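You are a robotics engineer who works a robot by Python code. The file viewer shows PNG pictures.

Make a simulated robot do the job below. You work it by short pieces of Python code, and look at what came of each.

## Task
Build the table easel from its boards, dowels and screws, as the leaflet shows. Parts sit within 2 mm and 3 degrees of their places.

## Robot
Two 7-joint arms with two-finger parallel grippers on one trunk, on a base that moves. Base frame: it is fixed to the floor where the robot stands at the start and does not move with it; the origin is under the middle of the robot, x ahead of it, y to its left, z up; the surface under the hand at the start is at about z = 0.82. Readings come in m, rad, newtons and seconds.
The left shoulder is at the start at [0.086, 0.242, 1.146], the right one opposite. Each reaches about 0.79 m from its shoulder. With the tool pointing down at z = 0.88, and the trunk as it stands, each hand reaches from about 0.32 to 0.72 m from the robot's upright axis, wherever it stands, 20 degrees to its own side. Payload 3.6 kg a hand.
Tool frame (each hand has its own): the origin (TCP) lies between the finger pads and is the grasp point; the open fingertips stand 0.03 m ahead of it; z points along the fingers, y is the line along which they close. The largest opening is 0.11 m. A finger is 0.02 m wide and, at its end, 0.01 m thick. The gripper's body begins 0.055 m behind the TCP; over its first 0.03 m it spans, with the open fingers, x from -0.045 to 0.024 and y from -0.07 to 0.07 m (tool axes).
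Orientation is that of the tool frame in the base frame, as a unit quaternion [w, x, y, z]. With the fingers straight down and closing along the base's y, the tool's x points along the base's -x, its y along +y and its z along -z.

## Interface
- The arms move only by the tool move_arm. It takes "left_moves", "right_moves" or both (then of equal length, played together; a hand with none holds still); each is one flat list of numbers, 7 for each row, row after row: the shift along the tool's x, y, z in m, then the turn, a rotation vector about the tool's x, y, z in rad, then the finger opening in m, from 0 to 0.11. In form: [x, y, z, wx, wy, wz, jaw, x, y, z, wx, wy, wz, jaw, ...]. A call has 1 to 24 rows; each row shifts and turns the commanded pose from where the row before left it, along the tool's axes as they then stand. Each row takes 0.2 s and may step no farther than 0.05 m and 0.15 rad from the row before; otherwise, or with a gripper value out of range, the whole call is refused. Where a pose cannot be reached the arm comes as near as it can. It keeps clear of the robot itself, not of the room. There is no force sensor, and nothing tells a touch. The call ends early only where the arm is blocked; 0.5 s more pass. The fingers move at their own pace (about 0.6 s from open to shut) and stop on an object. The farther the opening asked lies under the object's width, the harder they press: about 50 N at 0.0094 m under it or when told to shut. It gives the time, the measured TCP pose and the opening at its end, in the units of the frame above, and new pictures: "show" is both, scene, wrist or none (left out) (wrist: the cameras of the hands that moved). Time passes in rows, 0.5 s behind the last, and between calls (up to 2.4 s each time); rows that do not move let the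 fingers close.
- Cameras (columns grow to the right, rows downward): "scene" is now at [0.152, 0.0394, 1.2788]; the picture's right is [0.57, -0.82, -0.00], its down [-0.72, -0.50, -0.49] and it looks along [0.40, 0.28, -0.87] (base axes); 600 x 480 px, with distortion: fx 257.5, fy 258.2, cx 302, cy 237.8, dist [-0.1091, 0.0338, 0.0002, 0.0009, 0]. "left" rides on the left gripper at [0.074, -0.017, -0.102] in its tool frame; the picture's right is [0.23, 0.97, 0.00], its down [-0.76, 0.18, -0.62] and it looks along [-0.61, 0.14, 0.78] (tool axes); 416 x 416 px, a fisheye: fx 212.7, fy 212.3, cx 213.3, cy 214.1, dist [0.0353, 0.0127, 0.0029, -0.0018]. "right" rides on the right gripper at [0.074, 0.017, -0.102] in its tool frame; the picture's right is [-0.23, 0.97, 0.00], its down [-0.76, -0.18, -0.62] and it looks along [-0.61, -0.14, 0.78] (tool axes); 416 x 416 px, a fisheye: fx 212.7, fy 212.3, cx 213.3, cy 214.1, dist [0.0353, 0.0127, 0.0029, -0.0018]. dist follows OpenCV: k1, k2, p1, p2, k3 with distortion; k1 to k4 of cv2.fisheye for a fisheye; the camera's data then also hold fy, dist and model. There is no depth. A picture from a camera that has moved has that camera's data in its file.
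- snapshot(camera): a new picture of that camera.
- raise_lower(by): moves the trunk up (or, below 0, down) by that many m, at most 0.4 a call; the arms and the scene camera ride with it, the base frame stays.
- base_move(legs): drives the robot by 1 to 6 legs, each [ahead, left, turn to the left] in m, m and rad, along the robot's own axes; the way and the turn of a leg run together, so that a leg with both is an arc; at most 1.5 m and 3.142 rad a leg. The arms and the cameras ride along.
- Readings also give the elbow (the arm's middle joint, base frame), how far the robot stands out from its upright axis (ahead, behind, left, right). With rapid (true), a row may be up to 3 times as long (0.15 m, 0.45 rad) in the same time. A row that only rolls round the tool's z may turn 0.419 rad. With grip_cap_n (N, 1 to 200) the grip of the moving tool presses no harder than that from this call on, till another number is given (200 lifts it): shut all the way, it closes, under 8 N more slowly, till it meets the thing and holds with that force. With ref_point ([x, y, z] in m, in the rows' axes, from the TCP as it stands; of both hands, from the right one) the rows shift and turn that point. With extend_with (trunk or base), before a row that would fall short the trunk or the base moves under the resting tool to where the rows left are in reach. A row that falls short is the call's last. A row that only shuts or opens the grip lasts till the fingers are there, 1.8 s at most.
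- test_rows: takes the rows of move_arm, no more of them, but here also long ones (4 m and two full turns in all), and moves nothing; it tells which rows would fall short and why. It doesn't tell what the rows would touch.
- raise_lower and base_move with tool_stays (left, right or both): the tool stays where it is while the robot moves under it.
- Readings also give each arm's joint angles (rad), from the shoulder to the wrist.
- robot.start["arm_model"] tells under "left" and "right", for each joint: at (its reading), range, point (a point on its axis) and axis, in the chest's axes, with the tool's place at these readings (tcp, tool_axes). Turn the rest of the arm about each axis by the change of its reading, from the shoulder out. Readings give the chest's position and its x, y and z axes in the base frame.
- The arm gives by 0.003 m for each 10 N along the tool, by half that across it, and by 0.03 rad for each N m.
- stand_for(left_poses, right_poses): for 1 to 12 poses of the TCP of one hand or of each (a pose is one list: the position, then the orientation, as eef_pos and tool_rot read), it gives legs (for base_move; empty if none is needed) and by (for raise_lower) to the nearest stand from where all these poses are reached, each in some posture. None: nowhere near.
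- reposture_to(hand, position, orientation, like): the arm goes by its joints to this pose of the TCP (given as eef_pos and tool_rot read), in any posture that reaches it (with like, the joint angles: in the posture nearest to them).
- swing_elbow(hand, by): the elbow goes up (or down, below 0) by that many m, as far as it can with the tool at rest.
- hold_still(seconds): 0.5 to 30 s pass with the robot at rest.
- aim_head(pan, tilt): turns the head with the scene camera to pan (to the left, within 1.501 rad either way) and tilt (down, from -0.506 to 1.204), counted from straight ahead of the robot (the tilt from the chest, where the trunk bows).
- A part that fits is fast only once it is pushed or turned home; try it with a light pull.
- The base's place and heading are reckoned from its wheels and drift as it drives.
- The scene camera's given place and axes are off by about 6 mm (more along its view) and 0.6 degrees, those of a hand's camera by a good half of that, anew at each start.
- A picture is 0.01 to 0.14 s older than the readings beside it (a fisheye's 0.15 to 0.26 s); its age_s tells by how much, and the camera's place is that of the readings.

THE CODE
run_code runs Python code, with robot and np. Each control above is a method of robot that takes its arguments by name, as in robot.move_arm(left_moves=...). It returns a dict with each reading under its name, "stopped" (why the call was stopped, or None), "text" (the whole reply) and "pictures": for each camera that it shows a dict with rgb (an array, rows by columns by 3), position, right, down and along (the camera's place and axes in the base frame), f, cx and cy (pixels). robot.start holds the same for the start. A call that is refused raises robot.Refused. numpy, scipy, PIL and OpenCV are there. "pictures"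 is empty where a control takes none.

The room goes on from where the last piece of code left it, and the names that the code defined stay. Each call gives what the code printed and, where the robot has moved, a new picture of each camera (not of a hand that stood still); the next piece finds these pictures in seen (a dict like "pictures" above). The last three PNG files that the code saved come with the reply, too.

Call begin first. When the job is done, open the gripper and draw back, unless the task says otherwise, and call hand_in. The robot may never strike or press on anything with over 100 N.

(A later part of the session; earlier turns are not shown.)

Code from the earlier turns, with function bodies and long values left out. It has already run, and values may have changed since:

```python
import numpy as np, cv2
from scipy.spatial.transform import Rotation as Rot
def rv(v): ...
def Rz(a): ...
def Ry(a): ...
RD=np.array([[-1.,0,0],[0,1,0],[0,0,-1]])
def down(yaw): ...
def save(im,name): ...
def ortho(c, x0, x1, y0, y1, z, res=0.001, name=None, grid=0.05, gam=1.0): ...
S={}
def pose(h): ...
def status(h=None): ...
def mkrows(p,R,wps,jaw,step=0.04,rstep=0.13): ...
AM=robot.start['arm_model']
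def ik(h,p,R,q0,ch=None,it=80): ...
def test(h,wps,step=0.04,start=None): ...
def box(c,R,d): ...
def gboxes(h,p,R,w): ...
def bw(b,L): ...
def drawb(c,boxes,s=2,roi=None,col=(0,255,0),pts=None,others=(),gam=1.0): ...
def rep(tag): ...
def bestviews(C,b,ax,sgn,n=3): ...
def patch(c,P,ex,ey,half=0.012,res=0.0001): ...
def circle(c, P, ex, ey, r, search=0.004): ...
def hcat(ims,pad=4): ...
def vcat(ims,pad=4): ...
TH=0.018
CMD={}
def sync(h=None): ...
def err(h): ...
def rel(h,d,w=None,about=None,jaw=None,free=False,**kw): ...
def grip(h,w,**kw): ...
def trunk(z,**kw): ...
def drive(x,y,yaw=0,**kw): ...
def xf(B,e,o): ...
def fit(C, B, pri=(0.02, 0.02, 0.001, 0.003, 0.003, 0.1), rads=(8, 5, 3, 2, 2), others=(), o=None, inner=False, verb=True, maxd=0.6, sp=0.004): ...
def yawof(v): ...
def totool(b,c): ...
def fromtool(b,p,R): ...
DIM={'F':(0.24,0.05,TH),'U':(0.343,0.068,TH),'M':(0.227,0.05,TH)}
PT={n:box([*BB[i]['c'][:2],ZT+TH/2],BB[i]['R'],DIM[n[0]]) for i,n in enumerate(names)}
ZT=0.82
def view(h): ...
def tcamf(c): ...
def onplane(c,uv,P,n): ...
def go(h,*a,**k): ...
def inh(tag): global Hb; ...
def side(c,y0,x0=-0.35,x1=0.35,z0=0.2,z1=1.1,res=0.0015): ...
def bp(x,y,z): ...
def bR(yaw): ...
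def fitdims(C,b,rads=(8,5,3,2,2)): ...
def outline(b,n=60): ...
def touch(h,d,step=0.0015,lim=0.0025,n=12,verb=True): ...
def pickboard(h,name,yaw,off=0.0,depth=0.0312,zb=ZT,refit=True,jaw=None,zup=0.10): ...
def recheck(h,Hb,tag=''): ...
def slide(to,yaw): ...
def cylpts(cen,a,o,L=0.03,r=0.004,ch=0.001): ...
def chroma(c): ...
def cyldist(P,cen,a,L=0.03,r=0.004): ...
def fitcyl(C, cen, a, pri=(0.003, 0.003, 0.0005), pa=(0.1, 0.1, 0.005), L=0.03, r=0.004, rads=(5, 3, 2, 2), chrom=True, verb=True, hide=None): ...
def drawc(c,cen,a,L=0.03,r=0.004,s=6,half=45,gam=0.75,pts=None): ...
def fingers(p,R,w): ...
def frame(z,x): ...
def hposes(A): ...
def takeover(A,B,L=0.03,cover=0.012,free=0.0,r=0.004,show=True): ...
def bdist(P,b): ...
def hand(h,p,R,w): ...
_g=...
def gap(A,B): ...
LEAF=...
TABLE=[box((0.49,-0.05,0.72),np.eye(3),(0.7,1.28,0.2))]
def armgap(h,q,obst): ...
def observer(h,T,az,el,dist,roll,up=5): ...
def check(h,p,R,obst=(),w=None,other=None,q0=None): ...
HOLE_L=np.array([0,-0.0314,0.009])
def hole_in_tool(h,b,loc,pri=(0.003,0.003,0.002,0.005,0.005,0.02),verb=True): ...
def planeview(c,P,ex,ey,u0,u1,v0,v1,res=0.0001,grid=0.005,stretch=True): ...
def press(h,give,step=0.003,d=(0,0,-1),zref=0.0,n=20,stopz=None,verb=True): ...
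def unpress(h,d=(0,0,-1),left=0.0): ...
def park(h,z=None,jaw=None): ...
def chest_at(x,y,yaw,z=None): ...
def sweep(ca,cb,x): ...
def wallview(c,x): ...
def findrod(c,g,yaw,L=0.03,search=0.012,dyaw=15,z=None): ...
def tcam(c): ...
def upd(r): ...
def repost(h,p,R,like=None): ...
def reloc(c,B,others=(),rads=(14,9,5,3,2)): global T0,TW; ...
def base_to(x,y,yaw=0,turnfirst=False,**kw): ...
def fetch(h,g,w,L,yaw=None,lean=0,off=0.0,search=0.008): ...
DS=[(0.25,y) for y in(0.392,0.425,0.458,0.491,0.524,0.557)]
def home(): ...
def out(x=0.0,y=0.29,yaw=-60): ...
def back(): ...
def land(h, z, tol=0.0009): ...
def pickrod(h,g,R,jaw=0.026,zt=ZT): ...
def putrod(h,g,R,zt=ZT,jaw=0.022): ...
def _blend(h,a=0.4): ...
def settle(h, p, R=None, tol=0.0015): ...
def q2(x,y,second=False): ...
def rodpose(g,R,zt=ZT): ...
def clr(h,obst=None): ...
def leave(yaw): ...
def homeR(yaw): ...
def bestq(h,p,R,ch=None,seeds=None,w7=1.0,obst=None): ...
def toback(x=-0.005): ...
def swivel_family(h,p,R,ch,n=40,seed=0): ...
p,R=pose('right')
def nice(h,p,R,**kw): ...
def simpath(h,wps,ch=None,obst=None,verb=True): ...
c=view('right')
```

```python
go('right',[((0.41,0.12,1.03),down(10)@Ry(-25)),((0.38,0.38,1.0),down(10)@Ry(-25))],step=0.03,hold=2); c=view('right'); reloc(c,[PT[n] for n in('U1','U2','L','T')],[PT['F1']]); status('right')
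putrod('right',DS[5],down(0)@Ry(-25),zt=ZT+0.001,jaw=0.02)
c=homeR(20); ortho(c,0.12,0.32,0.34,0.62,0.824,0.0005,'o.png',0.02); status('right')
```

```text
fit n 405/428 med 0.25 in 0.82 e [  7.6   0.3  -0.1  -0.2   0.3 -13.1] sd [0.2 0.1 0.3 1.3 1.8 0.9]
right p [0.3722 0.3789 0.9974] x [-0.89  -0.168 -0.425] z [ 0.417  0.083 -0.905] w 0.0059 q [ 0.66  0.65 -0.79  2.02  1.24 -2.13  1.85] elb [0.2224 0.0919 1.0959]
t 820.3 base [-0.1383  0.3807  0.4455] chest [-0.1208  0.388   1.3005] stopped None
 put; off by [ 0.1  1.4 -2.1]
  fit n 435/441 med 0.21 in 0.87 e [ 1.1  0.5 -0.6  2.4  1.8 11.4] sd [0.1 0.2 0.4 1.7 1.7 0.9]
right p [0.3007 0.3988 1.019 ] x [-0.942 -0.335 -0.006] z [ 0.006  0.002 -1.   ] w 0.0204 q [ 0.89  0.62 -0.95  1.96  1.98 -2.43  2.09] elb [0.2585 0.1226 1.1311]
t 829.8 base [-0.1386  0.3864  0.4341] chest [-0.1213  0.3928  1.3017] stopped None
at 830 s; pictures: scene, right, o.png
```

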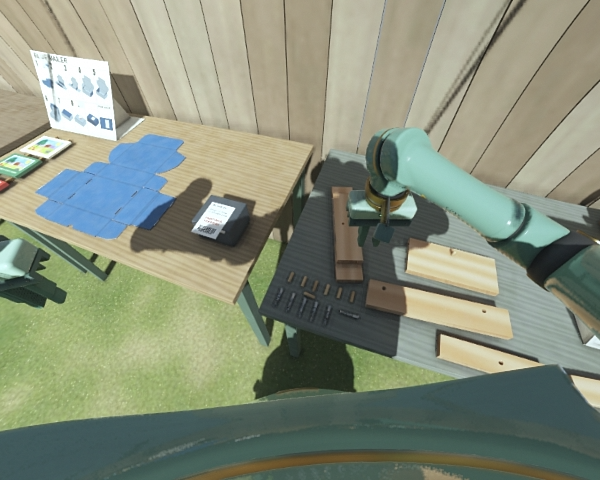

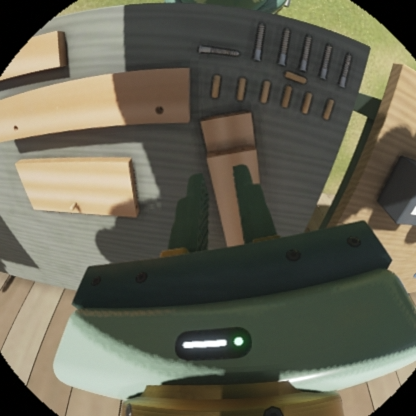

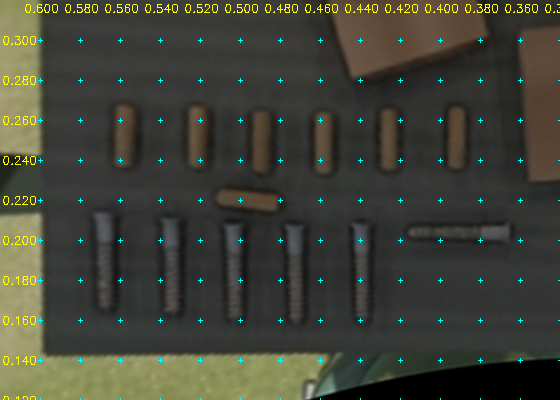

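```python
park('right',jaw=0.078); drive(-0.12,0.13,0,turnfirst=True); status()
nice('left',bp(0.33,0.36,1.06),bR(5))
c=home(); 
go('left',[((0.45,0.22,1.0),down(-20))],hold=2); c=view('left'); PT['L']=fit(c,PT['L'],pri=(0.005,0.005,0.001,0.002,0.002,0.02)); print(PT['L']['c'],yawof(PT['L']['R'][:,0]))
park('left')
go('right',[((0.25,-0.2,1.0),down(40))],hold=2); c=view('right'); PT['M']=fit(c,PT['M'],pri=(0.008,0.008,0.001,0.002,0.002,0.02)); print(PT['M']['c'],yawof(PT['M']['R'][:,0]))
Hm=pickboard('right','M',99.5,off=-0.055); status('right')
rel('right',(0,0,0.03),step=0.015); Hm=recheck('right',Hm)
```

```text
left p [0.1823 0.5256 1.0769] x [-0.984 -0.177  0.004] z [-0.004 -0.002 -1.   ] w 0.0222 q [ 0.28  1.67 -0.39  2.26  2.04 -1.66  1.34] elb [-0.0549  0.677   1.3236]
right p [ 0.1948 -0.274   1.0821] x [-0.985  0.171  0.002] z [-0.001  0.004 -1.   ] w 0.0782 q [ 0.36  1.57 -0.4   2.24  2.08 -1.8   1.41] elb [-0.046  -0.4311  1.2957]
t 835.4 base [-0.1194  0.1227  0.0021] chest [-0.0982  0.1239  1.2993] stopped None
  want [ 1.4   1.43 -1.49  2.23  2.   -1.77  1.45]
  reposture [ 1.31  1.44 -1.4   2.23  2.   -1.78  1.44]
  fit n 266/290 med 0.11 in 0.96 e [-0.6 -1.5  0.7 -0.4 -0.9  0.8] sd [0.1 0.2 0.4 1.7 1.8 1. ]
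  fit n 170/170 med 0.05 in 1.00 e [ 1.   8.6 -0.1 -0.   0.  -3.9] sd [0.1 0.2 0.3 1.9 1.9 1.4]
[0.4268 0.1504 0.8289] 91.26713682180225
  fit n 144/144 med 0.04 in 1.00 e [ 0.8  1.3 -0.   0.   0.  -1. ] sd [0.1 0.2 0.4 2.  2.  1.4]
[ 0.2128 -0.2251  0.829 ] -80.50706928281718
  fit n 112/112 med 0.06 in 1.00 e [ 0.4  0.9  0.3 -0.2 -0.   2.8] sd [0.1 0.5 0.6 2.9 3.  1.5]
 at [ 0.2038 -0.1686  0.8508] grip 0.0493
 in hand [55.9  0.2 23.4]
right p [ 0.2044 -0.1697  0.8521] x [ 0.163 -0.987 -0.001] z [-0.003  0.    -1.   ] w 0.0493 q [ 0.08  0.72 -0.45  1.96  1.29 -1.96 -0.52] elb [-0.0479 -0.3117  1.0571]
t 851.3 base [-0.119   0.1249  0.0013] chest [-0.0961  0.1245  1.2994] stopped None
 in hand  0.0493 [55.9  0.2 23.5] turned [-0.  2.  0.]
at 852 s; pictures: scene, right, left
```

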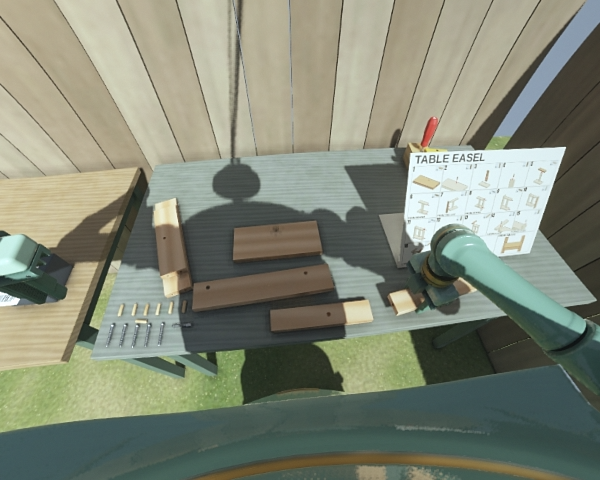

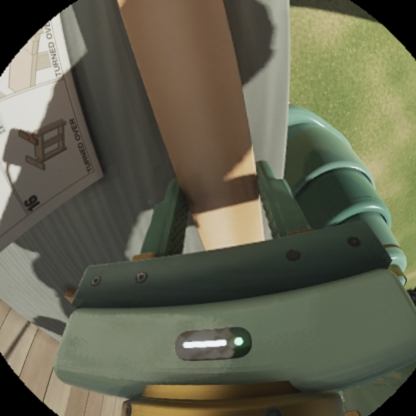

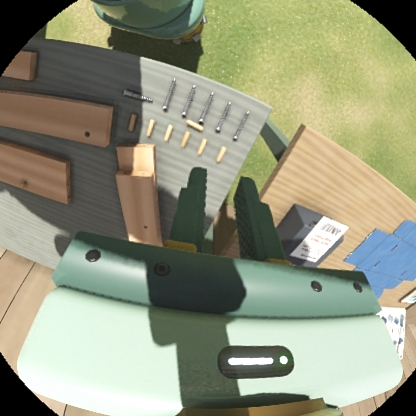

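```python
b=PT['L']; Dw=b['c']+b['R']@HOLE_L; yl=yawof(b['R'][:,0])-90
RH=Rz(yl)@frame((1,0,0),(0,0,-1))
go('right',[((0.21,-0.15,0.95),None),((0.32,0.04,1.0),down(45))],step=0.02,rstep=0.1); Hm=recheck('right',Hm)
go('right',[((0.36,0.10,1.06),down(0)@Ry(-40))],step=0.02,rstep=0.1); Hm=recheck('right',Hm); status('right')
go('right',[((0.40,0.15,1.06),RH)],step=0.02,rstep=0.1); Hm=recheck('right',Hm); status('right')
for az,el,dist,roll in [(-60,22,0.17,90),(-60,22,0.17,-90),(-70,25,0.2,-90),(-50,25,0.2,-90),(-50,25,0.2,90),(-45,25,0.2,0)]:
    p,R=observer('left',Dw+[0,0,0.025],az,el,dist,roll,up=0); print(az,el,dist,roll,p,R[:,0].round(2))
    check('left',p,R,[PT[n] for n in('U1','L','U2','T')]+[box(Dw+[0,0,0.13],np.eye(3),(0.018,0.05,0.26))],0.0,(Dw+[-0.023,0,0.17],RH))
```

```text
in hand  0.0493 [55.9  0.3 23.8] turned [  0. -14.  -2.]
 in hand  0.0493 [55.9  0.2 24.6] turned [-1. 15.  2.]
right p [0.3601 0.1002 1.0616] x [-0.768 -0.002 -0.64 ] z [ 0.64  -0.002 -0.768] w 0.0493 q [ 0.84  0.18 -1.03  1.92  0.98 -2.26  1.88] elb [ 0.1523 -0.1476  1.0882]
t 858.5 base [-0.119   0.1249  0.0013] chest [-0.0959  0.1248  1.2996] stopped None
 in hand  0.0493 [55.9  0.1 24.5] turned [ 0. -3. -1.]
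right p [0.3997 0.1512 1.0588] x [ 0.     0.001 -1.   ] z [1.    0.023 0.   ] w 0.0493 q [ 0.94  0.16 -1.57  1.62 -0.16 -1.76  2.19] elb [ 0.1641 -0.1391  1.1002]
t 860.8 base [-0.119   0.1249  0.0013] chest [-0.0958  0.1245  1.2997] stopped None
-60 22 0.17 90 [0.3658 0.163  0.9044] [ 0.87  0.5  -0.  ]
 left q [ 0.79  0.59 -1.4   1.48 -0.94  0.1   0.17] err 0.0000 other hand -0.014 table 0.051 leaflet 0.291 arm 0.432 parts 0.015 arm 0.070
-60 22 0.17 -90 [0.4875 0.2483 0.8723] [-0.87 -0.5  -0.  ]
 left q [ 0.84  0.25 -0.89  0.52  2.55 -0.93 -0.05] err 0.0002 other hand 0.065 table 0.019 leaflet 0.376 arm 0.511 parts 0.018 arm 0.038
-70 25 0.2 -90 [0.4948 0.2667 0.8887] [-0.94 -0.34 -0.  ]
 left q [ 0.97  0.3  -1.17  0.45  2.78 -1.12  0.  ] err 0.0130 other hand 0.089 table 0.039 leaflet 0.394 arm 0.534 parts 0.032 arm 0.067
-50 25 0.2 -90 [0.4531 0.2723 0.8887] [-0.77 -0.64 -0.  ]
 left q [ 0.68  0.55 -0.99  1.16  2.17 -0.44  0.33] err 0.0000 other hand 0.058 table 0.039 leaflet 0.402 arm 0.514 parts 0.029 arm 0.063
-50 25 0.2 90 [0.3491 0.1659 0.92  ] [ 0.77  0.64 -0.  ]
 left q [ 1.07  0.63 -1.83  1.7  -0.52 -0.43  0.32] err 0.0000 other hand -0.020 table 0.071 leaflet 0.295 arm 0.423 parts 0.035 arm 0.094
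-45 25 0.2 0 [0.4297 0.204  0.9714] [-0.3   0.3  -0.91]
 left q [ 0.98  0.67 -1.44  1.61  0.35 -0.28  0.9 ] err 0.0001 other hand -0.013 table 0.093 leaflet 0.335 arm 0.443 parts 0.002 arm 0.146
at 861 s; pictures: scene, right
```

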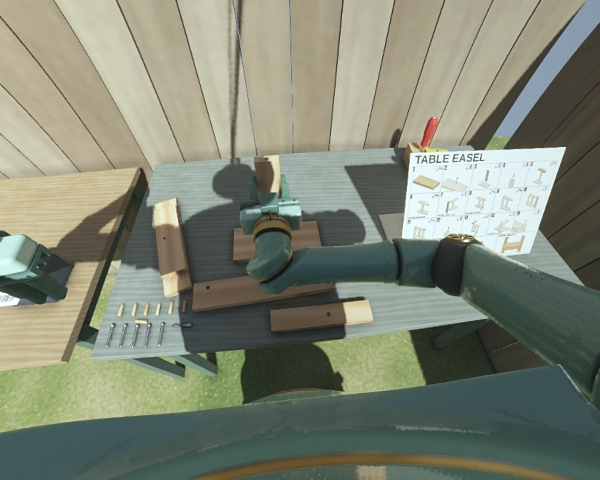

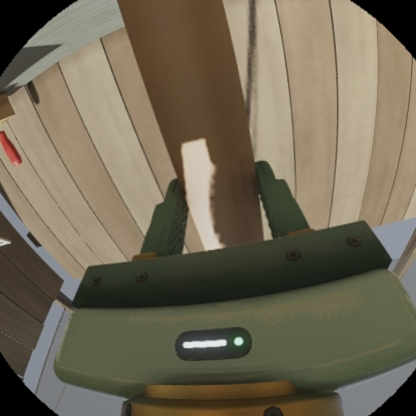

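```python
helpers17 = r'''
def movecam(c,Q,t):
    d=dict(c); d['position']=Q@c['position']+t; d['tp']=Q@c['tp']+t; d['tR']=Q@c['tR']
    for k in('right','down','along'): d[k]=Q@c[k]
    return d
def anchor(c,B,others=(),pri=(0.004,0.004,0.002,0.005,0.005,0.01),rads=(6,4,2,2),**kw):
    # the view, moved so that the boxes B are seen where they are modelled
    B=[B] if isinstance(B,dict) else B
    B2=fit(c,B,pri=pri,rads=rads,others=others,**kw); Q=B[0]['R']@B2[0]['R'].T
    return movecam(c,Q,B[0]['c']-Q@B2[0]['c'])
def rotvec(R): return Rot.from_matrix(R).as_rotvec()
'''
open('helpers17.py','w').write(helpers17); exec(helpers17)
DIM['M']=(0.227,0.0497,TH); Hm['d']=np.array(DIM['M']); Hm=recheck('right',Hm); print(rotvec(Hm['R']@RD*1)*1e3 if Hm['R'][0,0]<0 else Hm['R'])
end=Hm['c']+Hm['R'][:,0]*np.sign(Hm['R'][0,0])*0.1135; print(end)
go('right',[(Dw+[0,0,0.05]-RH@end,RH)],step=0.02); go('right',[(Dw+[0,0,0.018+0.006]-RH@end,RH)],step=0.015,hold=2)
OBS=[]
for i,(az,el,dist) in enumerate([(-45,30,0.2),(-80,30,0.21)]):
    p,R=observer('left',Dw+[0,0,0.025],az,el,dist,-90,up=0); check('left',p,R,[PT[n] for n in('U1','L','U2','T')]+[box(Dw+[0,0,0.13],np.eye(3),(0.018,0.05,0.26))],0.0)
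    try:
        if i==0: go('left',[(p+[-0.03,0.08,0.1],R,0.0)])
        go('left',[(p,R)],hold=2,step=0.03); OBS.append(view('left'))
    except RuntimeError as e: print(e)
status()
Mw=fromtool(Hm,*pose('right'))
C=[anchor(c,PT['L'],[Mw]) for c in OBS]
Mf=fit(C,Mw,pri=(0.003,0.003,0.002,0.005,0.01,0.005),rads=(6,4,2,2),others=[PT['L']],inner=True)
sg=-np.sign(Mf['R'][2,0]); e=Mf['c']+Mf['R'][:,0]*sg*0.1135; print('end-hole',((e-Dw)*1e3).round(2),'axis',Mf['R'][:,0]*sg,'yaw',yawof(Mf['R'][:,1]),yawof(PT['L']['R'][:,0]))
save(hcat([drawb(c,[Mf,PT['L']],3,(110,0,320,170),pts=[Dw+[0,0,0.018]],gam=0.8) for c in C]),'a.png')
```

```text
in hand  0.0493 [55.9  0.2 23.8] turned [0. 1. 0.]
[[ 1.      0.0055  0.0008]
 [ 0.0055 -1.     -0.0008]
 [ 0.0008  0.0008 -1.    ]]
[0.1694 0.0008 0.0239]
 left q [ 1.04  0.67 -1.65  1.33  1.37  0.01  1.37] err 0.0002 other hand 0.043 table 0.053 leaflet 0.401 arm 0.497 parts 0.035 arm 0.087
 left q [ 1.04  0.34 -1.27  0.57  2.71 -1.2   0.13] err 0.0412 other hand 0.105 table 0.058 leaflet 0.392 arm 0.527 parts 0.049 arm 0.103
TEST: left hand would fall short: row 4, 5 (row 4: the arm is stretched; short by 0.005 m and 0.035 rad; the last pose is in reach with the trunk moved by -0.15 m; with extend_with the robot looks for a place from which the rows are in reach)
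falls short
left p [0.4444 0.2698 0.8979] x [-0.704 -0.71  -0.004] z [ 0.617 -0.61  -0.497] w 0.0001 q [ 0.97  0.68 -1.54  1.33  1.57 -0.05  1.13] elb [0.1289 0.5377 1.1375]
right p [0.4339 0.15   1.032 ] x [-0.001  0.004 -1.   ] z [ 1.     0.023 -0.001] w 0.0493 q [ 0.96  0.12 -1.6   1.42 -0.21 -1.63  2.26] elb [ 0.1671 -0.1241  1.1043]
t 867.6 base [-0.119   0.1249  0.0013] chest [-0.097   0.1249  1.3009] stopped None
  fit n 98/100 med 0.05 in 0.99 e [-1.6  1.3  0.2  1.  -0.1  1.3] sd [0.2 0.1 0.4 2.5 4.9 1.8]
  fit n 111/118 med 0.23 in 0.93 e [ 2.7 -3.4 -2.2 -0.5  3.3 -4.6] sd [0.6 0.5 0.6 4.  4.8 4.1]
end-hole [ 1.72 -2.42 22.48] axis [-0.0034  0.0094 -0.9999] yaw -88.8926289483167 91.26713682180225
at 868 s; pictures: scene, right, left, a.png
```

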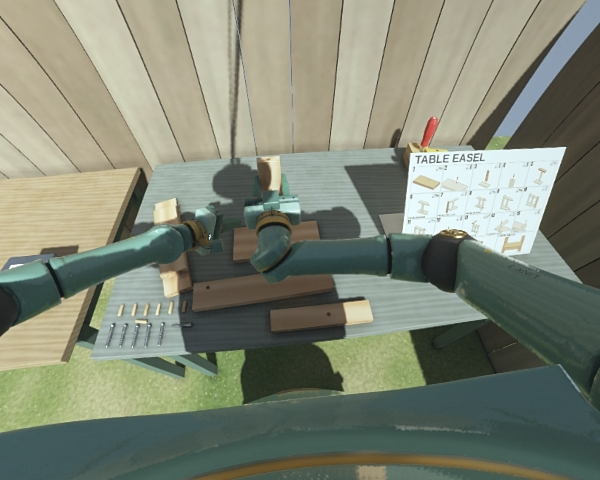

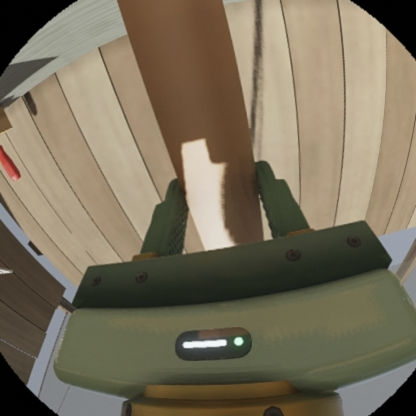

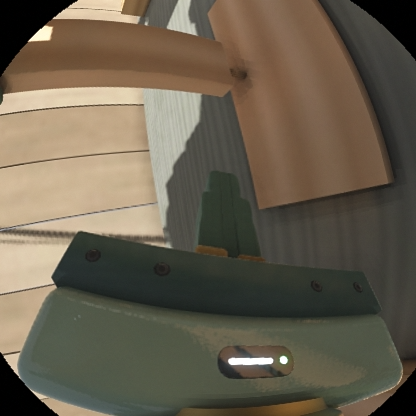

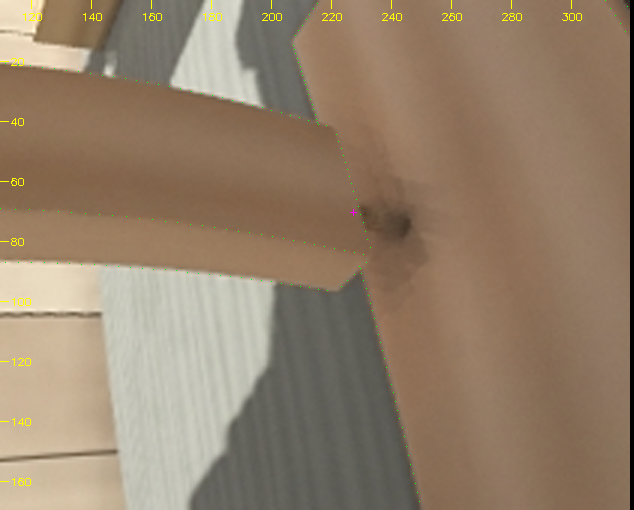

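```python
OB=[PT[n] for n in('U1','L','U2','T')]+[box(Dw+[0,0,0.13],np.eye(3),(0.018,0.05,0.26))]
def findobs(h,T,azs,els,dists,rolls,obst,mingap=0.02,ups=(0,),top=4,w=0.0):
    out=[]; o='right' if h=='left' else 'left'; Ho=hand(o,*CMD[o],S[o+'_width']); rg=np.array(AM[h]['range'])
    for az in azs:
      for el in els:
        for dist in dists:
          for roll in rolls:
            for up in ups:
              p,R=observer(h,T,az,el,dist,roll,up); Hd=hand(h,p,R,w)
              if min(bw(b,_g)[:,2].min() for b in Hd)-ZT<mingap: continue
              q,e=ik(h,p,R,S[h+'_joint angles'],it=40)
              if e>1e-3 or q[3]<0.7: continue
              g=min(gap(Hd,Ho),gap(Hd,list(obst)+LEAF))
              if g<mingap or armgap(h,q,list(obst)+LEAF+TABLE+Ho)<0.02: continue
              m=np.minimum(q-rg[:,0],rg[:,1]-q); m[3]=1
              out.append((round(min(m.min(),0.5)-dist*3+min(g,0.04)*5,2),az,el,dist,roll,up,round(g,3),q.round(1)))
    out.sort(key=lambda a:-a[0])
    for a in out[:top]: print(a)
    return out
o=findobs('left',Dw+[0,0,0.025],[-90,-100],[30],[0.2,0.24],[-45,0,45,90,135],OB)
```

```text
(np.float64(-0.02), -100, 30, 0.24, 45, 0, np.float64(0.04), array([ 1. ,  0.2, -0.5,  0.7,  2.2, -1.9, -1.8]))
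(np.float64(-0.03), -90, 30, 0.24, 45, 0, np.float64(0.038), array([ 0.8,  0.4, -0.6,  1.1,  2.1, -1.6, -1.7]))
(np.float64(-0.58), -90, 30, 0.24, 135, 0, np.float64(0.022), array([ 1. ,  0.6, -1.4,  0.9,  2.8, -1.3,  2.4]))
at 868 s; pictures: none, as the robot has not moved
```

```python
p,R=observer('left',Dw+[0,0,0.025],-90,30,0.24,45,0); print(p)
p0,R0=CMD['left']
go('left',[(p0+[-0.01,0.06,0.08],R0),(p+[-0.01,0.04,0.05],R),(p,R)],hold=2,step=0.03); OBS.append(view('left')); status('left')
def mastfit(OBS):
    Mw=fromtool(Hm,*pose('right')); C=[anchor(c,PT['L'],[Mw]) for c in OBS]
    Mf=fit(C,Mw,pri=(0.003,0.003,0.002,0.005,0.01,0.005),rads=(6,4,2,2),others=[PT['L']],inner=True)
    sg=-np.sign(Mf['R'][2,0]); e=Mf['c']+Mf['R'][:,0]*sg*0.1135; print('end-hole',((e-Dw)*1e3).round(2),'axis',Mf['R'][:,0]*sg,'yaw',yawof(Mf['R'][:,1]),yawof(PT['L']['R'][:,0]))
    return C,Mf,e-Dw
mastfit(OBS[1:]); C,Mf,e=mastfit(OBS)
save(hcat([drawb(c,[Mf,PT['L']],3,(110,0,320,170),pts=[Dw+[0,0,0.018]],gam=0.8) for c in C]),'a.png')
```

```text
[0.4181 0.2383 0.9878]
left p [0.4191 0.2387 0.9892] x [ 0.706  0.352 -0.615] z [-0.002 -0.867 -0.499] w 0.0001 q [ 0.81  0.4  -0.63  1.1   2.17 -1.58 -1.71] elb [0.1376 0.4729 1.1005]
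t 874.3 base [-0.119   0.1249  0.0013] chest [-0.0974  0.1253  1.3009] stopped None
  fit n 131/131 med 0.04 in 0.98 e [-1.   2.  -0.2  2.8  0.8  1.1] sd [0.1 0.4 0.3 2.3 4.5 1.8]
  fit n 71/80 med 0.09 in 0.96 e [ 0.9 -0.1  0.  -0.1  2.4 -0.1] sd [0.2 1.4 1.  5.  2.2 5. ]
end-hole [-0.33  1.34 24.94] axis [-0.0025  0.0098 -0.9999] yaw -88.63288103742447 91.26713682180225
  fit n 98/100 med 0.05 in 0.99 e [-1.6  1.3  0.2  1.  -0.1  1.3] sd [0.2 0.1 0.4 2.5 4.9 1.8]
  fit n 131/131 med 0.04 in 0.98 e [-1.   2.  -0.2  2.8  0.8  1.1] sd [0.1 0.4 0.3 2.3 4.5 1.8]
  fit n 181/198 med 0.22 in 0.77 e [ 1.  -1.7 -0.7 -0.6  1.8  2.5] sd [0.1 0.2 0.3 2.9 2.  3.3]
end-hole [-0.17 -0.24 24.26] axis [-0.0019  0.0093 -1.    ] yaw -88.4867253920094 91.26713682180225
at 874 s; pictures: scene, left, a.png
```

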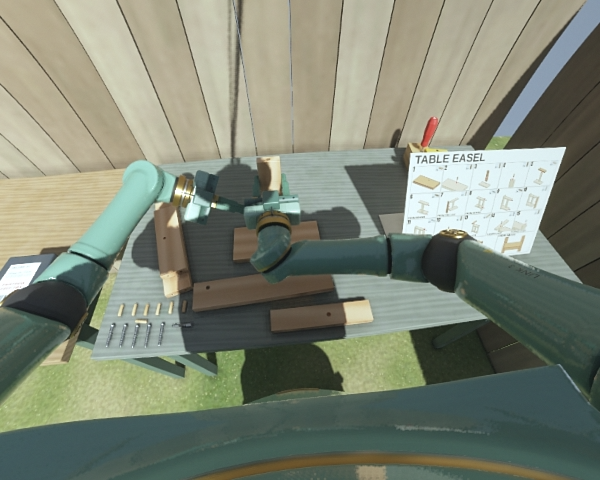

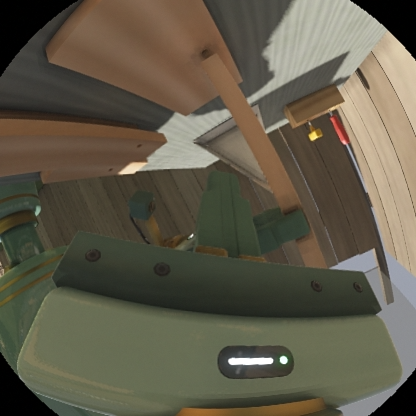

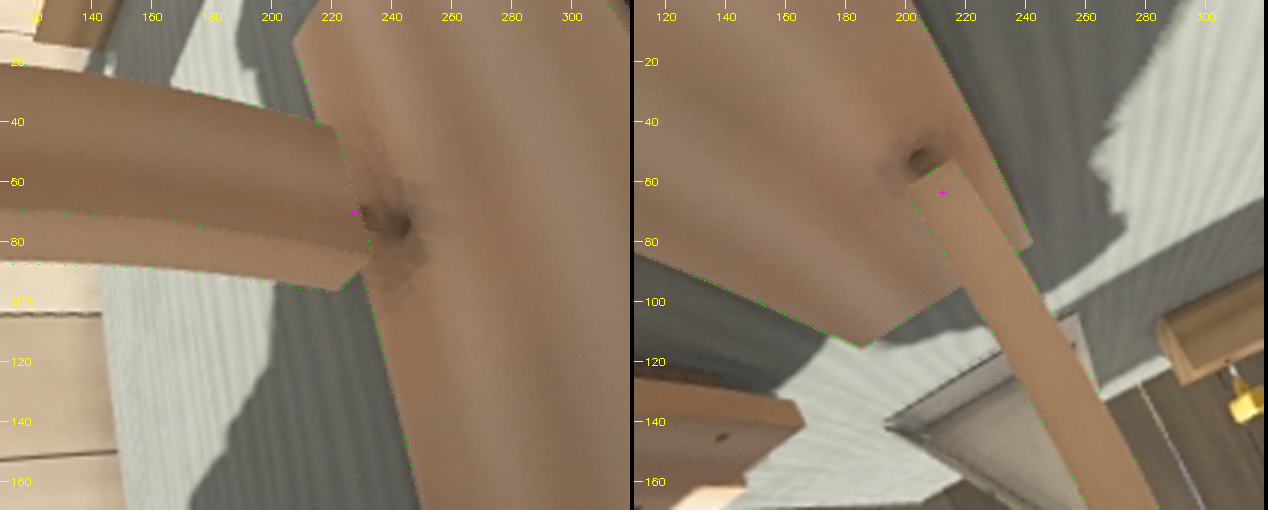

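```python
ax=np.array([-0.0019,0.0093,-1.]); w=np.cross(ax,[0,0,-1.]); E=Dw+e
z0=pose('right')[0][2]-e[2]
rel('right',(0,0,-0.004),w=w,about=E,hold=1)
for i in range(9):
    rel('right',(0,0,-0.0015),hold=1); d,ww=err('right'); print(round((pose('right')[0][2]-z0)*1e3,1),(d*1e3).round(1),(ww*1e3).round(0))
    if d[2]>0.004: break
c=view('left'); C,Mf,e=mastfit([c]); save(drawb(C[0],[Mf,PT['L']],4,(160,20,280,120),pts=[Dw+[0,0,0.018]],gam=0.8),'a.png')
```

```text
17.1 [-1.9  0.1 -0.9] [-4. -2. -2.]
15.9 [ 0.2 -0.3 -0.6] [-3. -3. -0.]
14.4 [-0.5  0.4 -0.6] [-1. -3.  1.]
14.6 [ 0.2 -0.9  1.1] [ 3. -2.  0.]
13.6 [-0.1  0.2  1.6] [ 1. -5. -1.]
13.6 [-0.9 -0.4  3.1] [ 4. -4.  1.]
12.7 [-0.8 -1.1  3.7] [ 4. -5. -1.]
11.2 [-0.8  0.5  3.7] [ 3. -6. -0.]
10.8 [-0.8  0.4  4.8] [ 2. -8.  3.]
  fit n 130/131 med 0.05 in 1.00 e [-2.1 -0.5 -0.   2.   0.8 -0.9] sd [0.1 0.4 0.3 2.4 4.5 1.8]
  fit n 73/85 med 0.14 in 0.97 e [ 0.7 -0.1  0.7 -0.4  3.6 -0.1] sd [0.2 1.4 1.1 4.9 2.  5. ]
end-hole [ 0.34  1.14 12.35] axis [ 0.0061 -0.0006 -1.    ] yaw -88.47061183259223 91.26713682180225
at 880 s; pictures: scene, right, a.png
```

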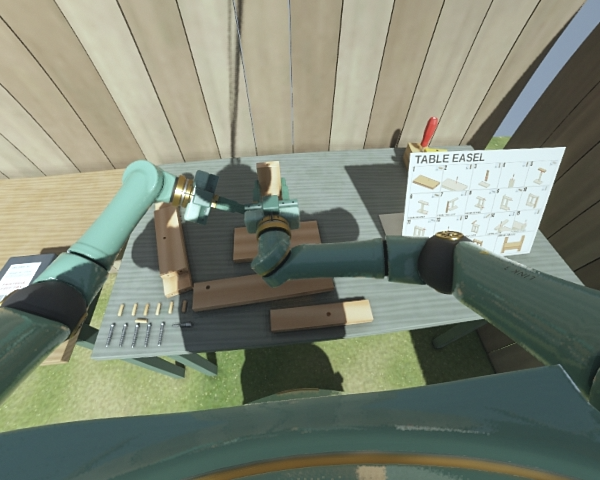

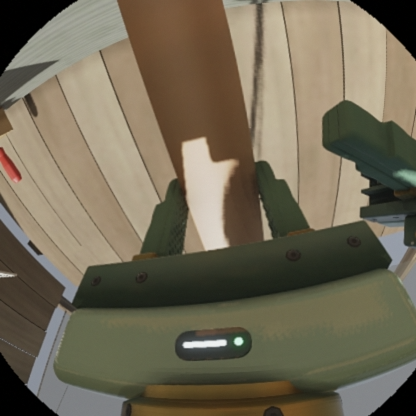

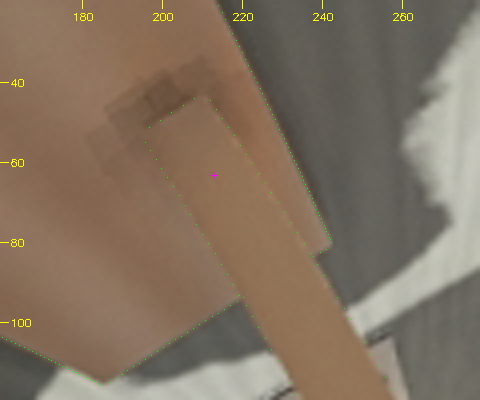

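```python
for i in range(4):
    rel('right',(0,0,-0.0015),hold=1); d,ww=err('right'); print(round((pose('right')[0][2]-z0)*1e3,1),(d*1e3).round(1),(ww*1e3).round(0))
    if d[2]>0.007: break
unpress('right'); print(err('right'))
c=view('left'); C,Mf,e=mastfit([c])
Hm=recheck('right',Hm)
p0,R0=CMD['left']; top=Dw+[0,0,0.227+e[2]]
check('left',top+[0,0,0.03],down(-60),OB[:4],0.0)
go('left',[(p0+[-0.01,0.07,0.08],R0),((0.40,0.30,1.14),down(-10)),(top+[0,0,0.06],down(-30))],step=0.03,hold=2); status('left')
c=view('left'); Mt=fit(c,Mf,pri=(0.003,0.003,0.003,0.005,0.005,0.01),rads=(6,4,2),inner=True,others=hand('right',*pose('right'),0.05)); tp_=Mt['c']+Mt['R'][:,0]*np.sign(Mt['R'][2,0])*0.1135; print(tp_)
save(drawb(c,[Mt],4,(150,90,290,220),pts=[tp_],gam=0.8),'a.png')
```

```text
9.7 [-0.7 -0.6  5.2] [ 2. -8.  0.]
10.2 [-0.3  0.4  7.2] [  1. -10.   1.]
(array([-0.    , -0.0004, -0.0004]), array([ 0.0002, -0.003 , -0.0002]))
  fit n 130/131 med 0.05 in 0.98 e [-2.4  0.3 -0.   3.3  0.8 -0.4] sd [0.1 0.4 0.3 2.4 4.5 1.8]
  fit n 75/87 med 0.10 in 0.96 e [ 0.8  0.9  0.3 -0.2  5.4 -0.1] sd [0.2 1.4 1.1 4.9 1.8 5. ]
end-hole [ 0.26  0.96 10.81] axis [-0.0003 -0.0026 -1.    ] yaw -88.64408403265152 91.26713682180225
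 in hand  0.0493 [55.9  0.2 23.6] turned [0. 5. 0.]
 left q [ 1.51 -0.03 -1.24  0.78  1.97 -2.11  0.44] err 0.0001 other hand 0.048 table 0.256 leaflet 0.264 arm 0.328 parts 0.238 arm 0.360
left p [0.4584 0.1502 1.1355] x [-0.865  0.501  0.   ] z [ 0.  0. -1.] w 0.0001 q [ 1.6  -0.02 -1.34  0.77  2.1  -2.1   0.97] elb [0.235  0.33   1.2929]
t 888.4 base [-0.119   0.1249  0.0013] chest [-0.0955  0.1238  1.2992] stopped None
  fit n 50/75 med 0.09 in 0.96 e [-2.1 -1.6 -0.4 -1.8  0.2  0.2] sd [0.3 0.4 1.1 3.8 2.2 8.5]
[0.4564 0.1512 1.0753]
at 888 s; pictures: scene, right, left, a.png
```

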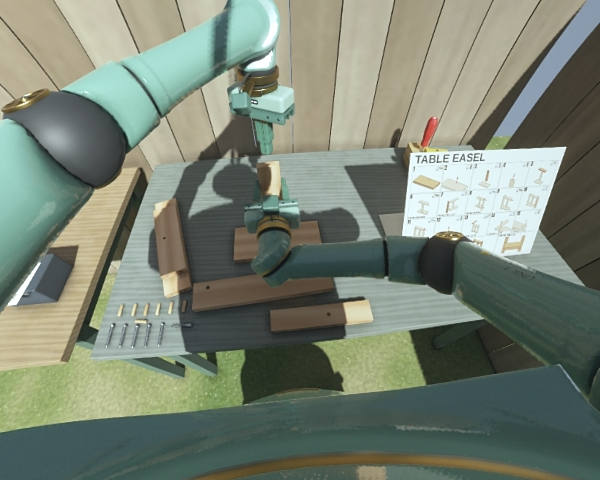

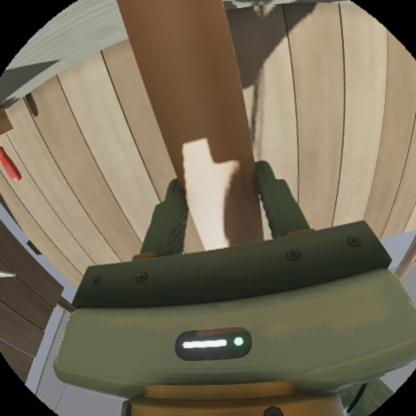

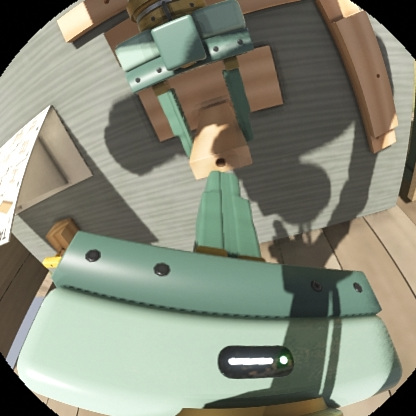

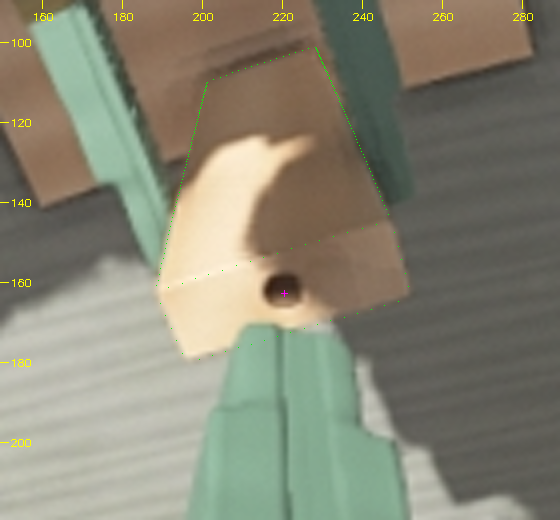

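```python
go('left',[(tp_+[0,0,0.034],None)],step=0.015,hold=1)
for i in range(14):
    rel('left',(0,0,-0.003),hold=0); 
    d=err('right')[0]; rel('right',(0,0,d[2]-0.0015),hold=0)
    gl=err('left')[0]; print('%.1f'%((pose('left')[0][2]-0.03-0.227-0.838)*1e3),(gl*1e3).round(1),'right %.1f'%((pose('right')[0][2]-z0)*1e3),(err('right')[0]*1e3).round(1))
    if gl[2]>0.0175: break
```

```text
10.6 [-0.7 -1.7 -0.3] right 9.6 [-0.2 -0.6  1.1]
11.1 [-0.2 -0.7  3.2] right 9.7 [-1.  -0.8  1.5]
11.0 [ 0.  -0.9  6.1] right 9.7 [-0.8 -1.1  1.5]
10.7 [-0.5 -0.9  8.8] right 9.4 [-1.2 -0.9  1.5]
9.2 [-0.2 -1.  10.3] right 8.6 [-0.7 -2.3  1.5]
6.7 [-1.3 -1.7 10.8] right 6.3 [-1.3 -1.3  1. ]
5.5 [-0.4 -1.6 12.6] right 4.6 [-0.6 -0.7  1. ]
3.9 [-0.1 -2.6 14. ] right 3.1 [-0.2 -1.8  1. ]
2.8 [-0.5 -2.3 15.9] right 3.6 [-1.  -1.7  1.4]
2.0 [-1.1 -1.9 18.1] right 1.1 [-0.6 -1.2  0.7]
at 898 s; pictures: scene, right, left
```

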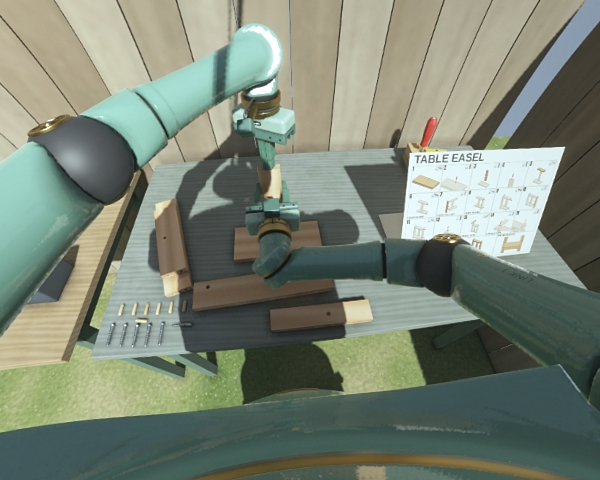

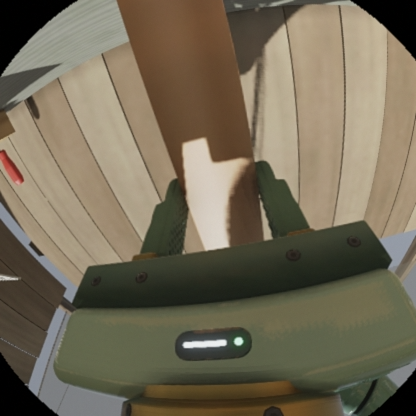

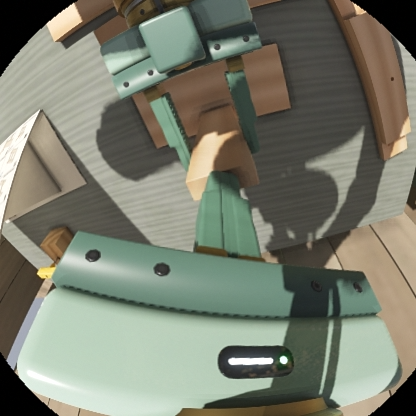

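```python
for i in range(6):
    rel('left',(0,0,-0.0016),hold=1)
    gl=err('left')[0]; print('%.1f'%((pose('left')[0][2]-0.03-0.227-0.838)*1e3),(gl*1e3).round(1),'right %.1f'%((pose('right')[0][2]-z0)*1e3),(err('right')[0]*1e3).round(1),S['chest position'])
    if gl[2]>0.0215: break
unpress('left'); rel('left',(0,0,0.05),free=True,hold=1); print(err('left'))
unpress('right')
p,R=observer('left',Dw+[0,0,0.02],-90,30,0.24,45,0)
go('left',[((0.40,0.30,1.14),down(-10)),(p+[-0.01,0.06,0.07],R),(p,R)],step=0.03,hold=2)
c=view('left'); C,Mf,e=mastfit([c]); save(drawb(C[0],[],6,(160,10,260,100),gam=0.8),'a.png')
```

```text
2.5 [-1.  -0.9 20.2] right 1.4 [ 0.3 -2.4  1. ] [-0.0988  0.1239  1.3001]
2.2 [-0.9 -0.9 21.5] right 1.2 [ 0.4 -2.4  0.8] [-0.099   0.1238  1.3001]
-0.5 [-1.6 -1.3 20.4] right -0.7 [-0.8 -1.1 -1.1] [-0.0989  0.1239  1.3001]
-0.9 [-1.3 -1.5 21.6] right -1.1 [-0.7 -1.2 -1.5] [-0.0989  0.1244  1.3006]
(array([-0.0009, -0.0004,  0.0007]), array([-0.0007, -0.0005,  0.0009]))
  fit n 137/137 med 0.05 in 0.99 e [-2.5 -1.   1.7 -0.3  0.6  0.2] sd [0.1 0.3 0.3 2.2 4.5 1.8]
  fit n 76/91 med 0.14 in 0.95 e [ 1.3  0.5 -1.1  0.3 -4.3 -0. ] sd [0.2 1.4 1.1 4.9 1.8 5. ]
end-hole [ 0.2   1.63 -0.5 ] axis [-0.0021 -0.0037 -1.    ] yaw -88.64899439172181 91.26713682180225
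at 908 s; pictures: scene, right, left, a.png
```

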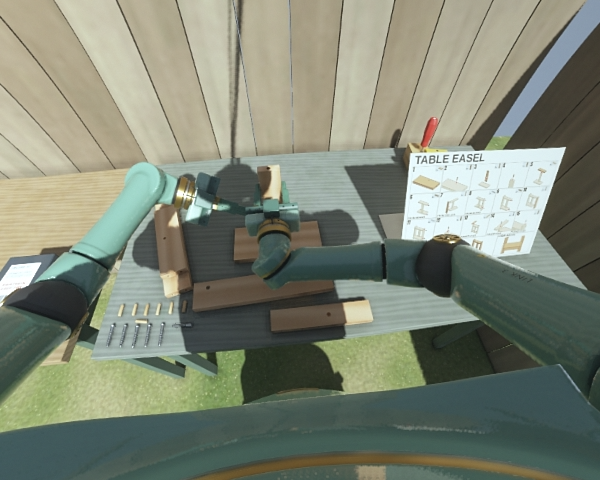

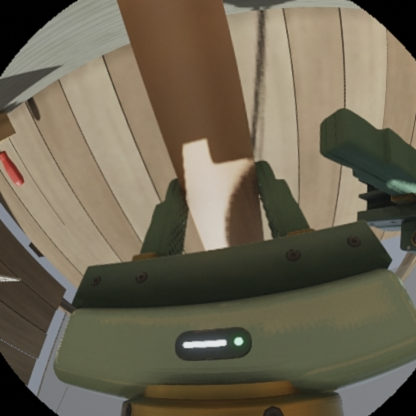

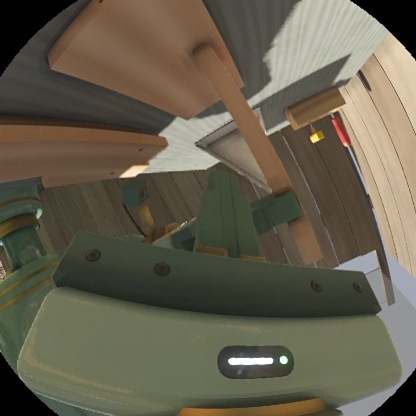

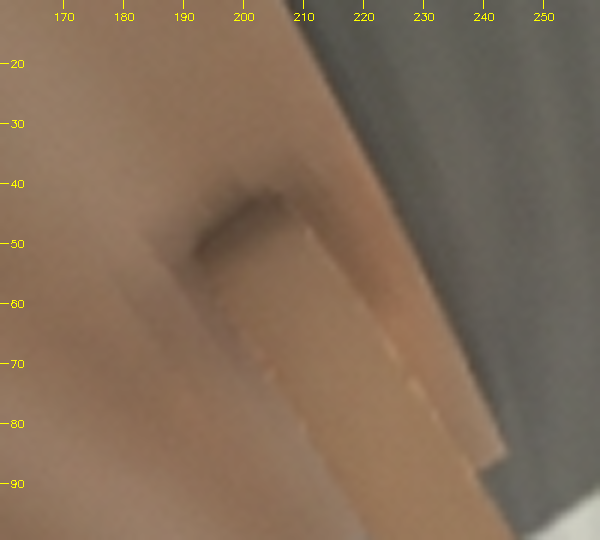

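```python
DIM['M']=(0.226,0.0497,TH)
p0,R0=CMD['left']; go('left',[(p0+[-0.02,0.08,0.05],R0),((0.32,0.40,1.02),down(0),0.024)],step=0.03)
grip('right',0.08); rel('right',-RH[:,2]*0.08,free=True,step=0.03)
go('right',[((0.30,-0.05,1.05),down(0)@Ry(-30),0.022)],step=0.03); status()
def getrod(h,g,w,L,hold,yaw=None,jaw=0.022):
    # hold: where the fingers' middle is to be, from the rod's middle along its yaw direction
    R=down(w if yaw is None else yaw)
    go(h,[((g[0]+0.012*np.cos(np.radians(w)),g[1]+0.012*np.sin(np.radians(w)),ZT+0.10),R,jaw)],hold=2)
    c=view(h); cen,w2,s_,im=findrod(c,g,w,L,0.007,8); print(' rod',cen,w2,round(s_,2))
    if s_<0.05: raise RuntimeError('not found')
    if L<0.04: cen,a=fitcyl(c,cen,Rz(w2)[:,0],pri=(0.002,0.002,0.0003),pa=(0.05,0.05,0.003),rads=(3,2,2)); w2=yawof(a)
    pickrod(h,cen+Rz(w2)[:,0]*hold,down(w2 if yaw is None else yaw+w2-w),jaw=jaw)
    if not 0.0035<S[h+'_width']<0.0095: raise RuntimeError('no rod in hand')
    return im
im=getrod('left',DS[0],0,0.03,-0.015); save(im,'a.png')
H,RA,RB=hposes('left')
go('left',[((0.28,0.33,0.97),down(-20)),(H-RA[:,2]*0.0265,RA)],step=0.03)
go('right',[(H-RB[:,2]*0.14,RB,0.022),(H-RB[:,2]*0.075,RB)],hold=2); status()
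d,im1=takeover('left','right'); save(im1,'b.png')
```

```text
left p [0.3202 0.3997 1.0208] x [-1.     0.001 -0.001] z [ 0.001  0.006 -1.   ] w 0.0243 q [ 1.09  0.92 -1.14  1.85  1.92 -2.02  1.52] elb [0.1102 0.5976 1.2004]
right p [ 0.2989 -0.0485  1.0502] x [-0.864  0.004 -0.503] z [ 0.503 -0.    -0.864] w 0.0222 q [ 0.8   0.73 -0.97  2.3   1.34 -2.17  1.92] elb [ 0.1009 -0.309   1.1271]
t 917.6 base [-0.119   0.1249  0.0013] chest [-0.0971  0.1251  1.299 ] stopped None
 rod [0.252 0.394 0.824] -0.5 0.26
  cyl n 50 med 0.44 c [250.9 393.5 824.1] a [ 1.    -0.009  0.   ]
 picked; off by [ 0.8 -0.5  0.1] width 0.0062
left p [0.2821 0.1443 1.037 ] x [-0.     0.711 -0.704] z [-0.005 -0.704 -0.711] w 0.0062 q [ 0.78  0.53 -0.91  1.92  1.73 -1.44 -0.13] elb [0.1199 0.5025 1.0954]
right p [0.2819 0.0722 1.0728] x [-1.     0.001 -0.002] z [ 0.002  0.708 -0.707] w 0.0222 q [ 0.7   0.54 -0.7   2.    1.85 -1.66  1.51] elb [ 0.1066 -0.2605  1.0904]
t 929.0 base [-0.119   0.1249  0.0013] chest [-0.097   0.1263  1.2991] stopped None
  cyl n 43 med 0.40 c [-1.   0.6 62.2] a [-0.001  0.013  1.   ]
 shift [-1.   0.4 29.2]
at 929 s; pictures: scene, right, left, a.png, b.png
```

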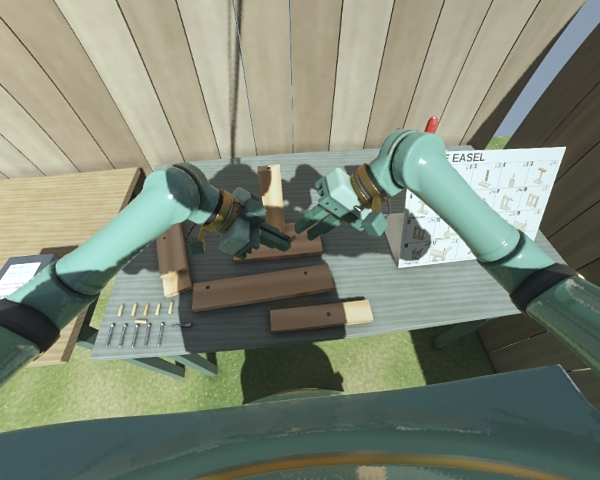

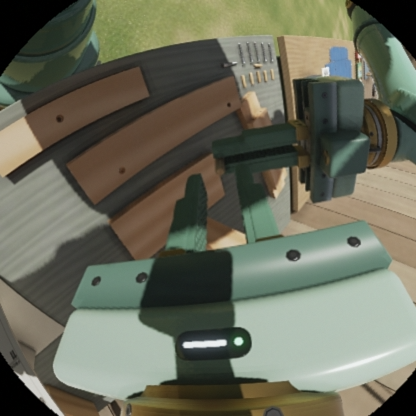

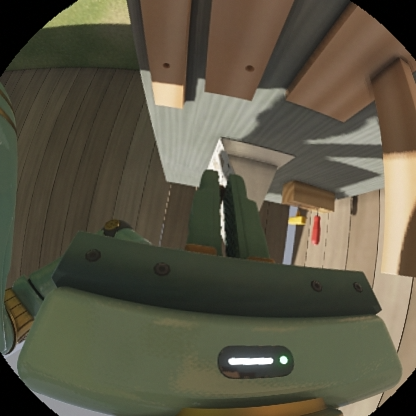

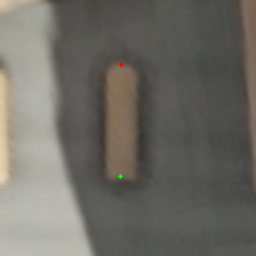

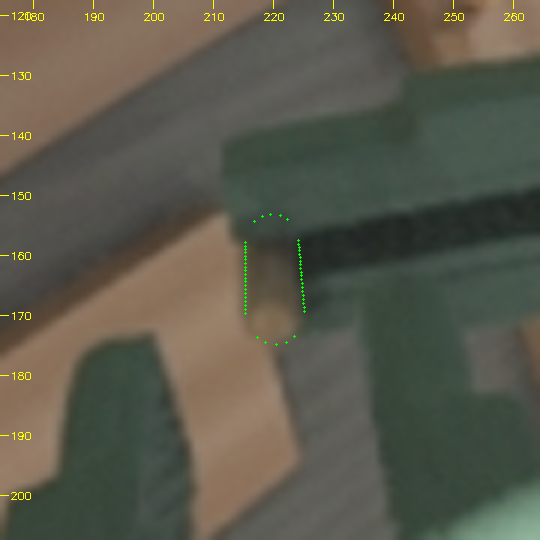

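```python
def finish_takeover(A,B,d,L=0.03,r=0.004,cover=0.012):
    R=CMD[B][1]; lat=d-R[:,2]*(d@R[:,2])
    rel(B,lat+R[:,2]*(d@R[:,2]-0.016),hold=1); rel(B,R[:,2]*0.016,step=0.008,hold=2)
    w=grip(B,0.0); print(' taken',w)
    if w<0.0035: raise RuntimeError('missed')
    grip(A,0.06); RA=CMD[A][1]; rel(A,-RA[:,2]*0.035-RA[:,0]*0.02,free=True,hold=2)
    return measure_rod(A,B,L,r,cover)
def measure_rod(A,B,L,r,cover):
    c=view(A); pB,RB=pose(B); w=S[B+'_width']
    s=np.sign((c['position']-pB)@RB[:,1]); F=box(pB+RB@np.array([0,s*(w/2+0.005),0.015]),RB,(0.02,0.01,0.03))
    c['G']=gboxes(A,c['tp'],c['tR'],c['w'])+[box(pB+RB@np.array([0,0,-0.02]),RB,(0.05,0.05,0.045))]
    F2=fit(c,F,pri=(0.002,0.002,0.002,0.004,0.004,0.004),rads=(5,3,2,2),sp=0.0015)
    pB=F2['c']-F2['R']@np.array([0,s*(w/2+0.005),0.015]); RB=F2['R']; c2=dict(c,tp=pB,tR=RB); ct=tcamf(c2)
    z0=0.03-cover+L/2
    dc,da=fitcyl(ct,(0,0,z0),(0,0,1),pri=(0.002,0.0002,0.003),pa=(0.03,0.002,0.01),L=L,r=r,hide=fingers(np.zeros(3),np.eye(3),w),rads=(4,3,2),chrom=L<0.04)
    tip=dc+da*L/2; print(' tip',(tip*1e3).round(1),'axis',da.round(3))
    im=planeview(ct,(0,0,0),(1,0,0),(0,0,-1),-0.02,0.02,-(0.04+L),-0.005,0.00012)
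    for t in(0,-0.012):
        for sx in(-r,r): q=tip+da*t; cv2.circle(im,(int((q[0]+sx+0.02)/0.00012),int((q[2]-0.005)/0.00012)),2,(255,0,0),-1)
    return tip,da,im,ct
tip,da,im,ct=finish_takeover('left','right',d); save(hcat([im,drawb(ct,fingers(np.zeros(3),np.eye(3),0.006),4,(160,100,280,220),gam=0.7)]),'a.png')
```

```text
taken 0.0062
  fit n 55/55 med 0.23 in 0.87 e [-0.9  2.3  0.9  0.   0.1 -0.7] sd [0.3 1.5 0.6 4.  3.9 4. ]
  cyl n 29 med 0.40 c [-1.8 -0.  32.5] a [-0.007 -0.     1.   ]
 tip [-1.9 -0.  47.5] axis [-0.007 -0.     1.   ]
at 933 s; pictures: scene, right, left, a.png
```

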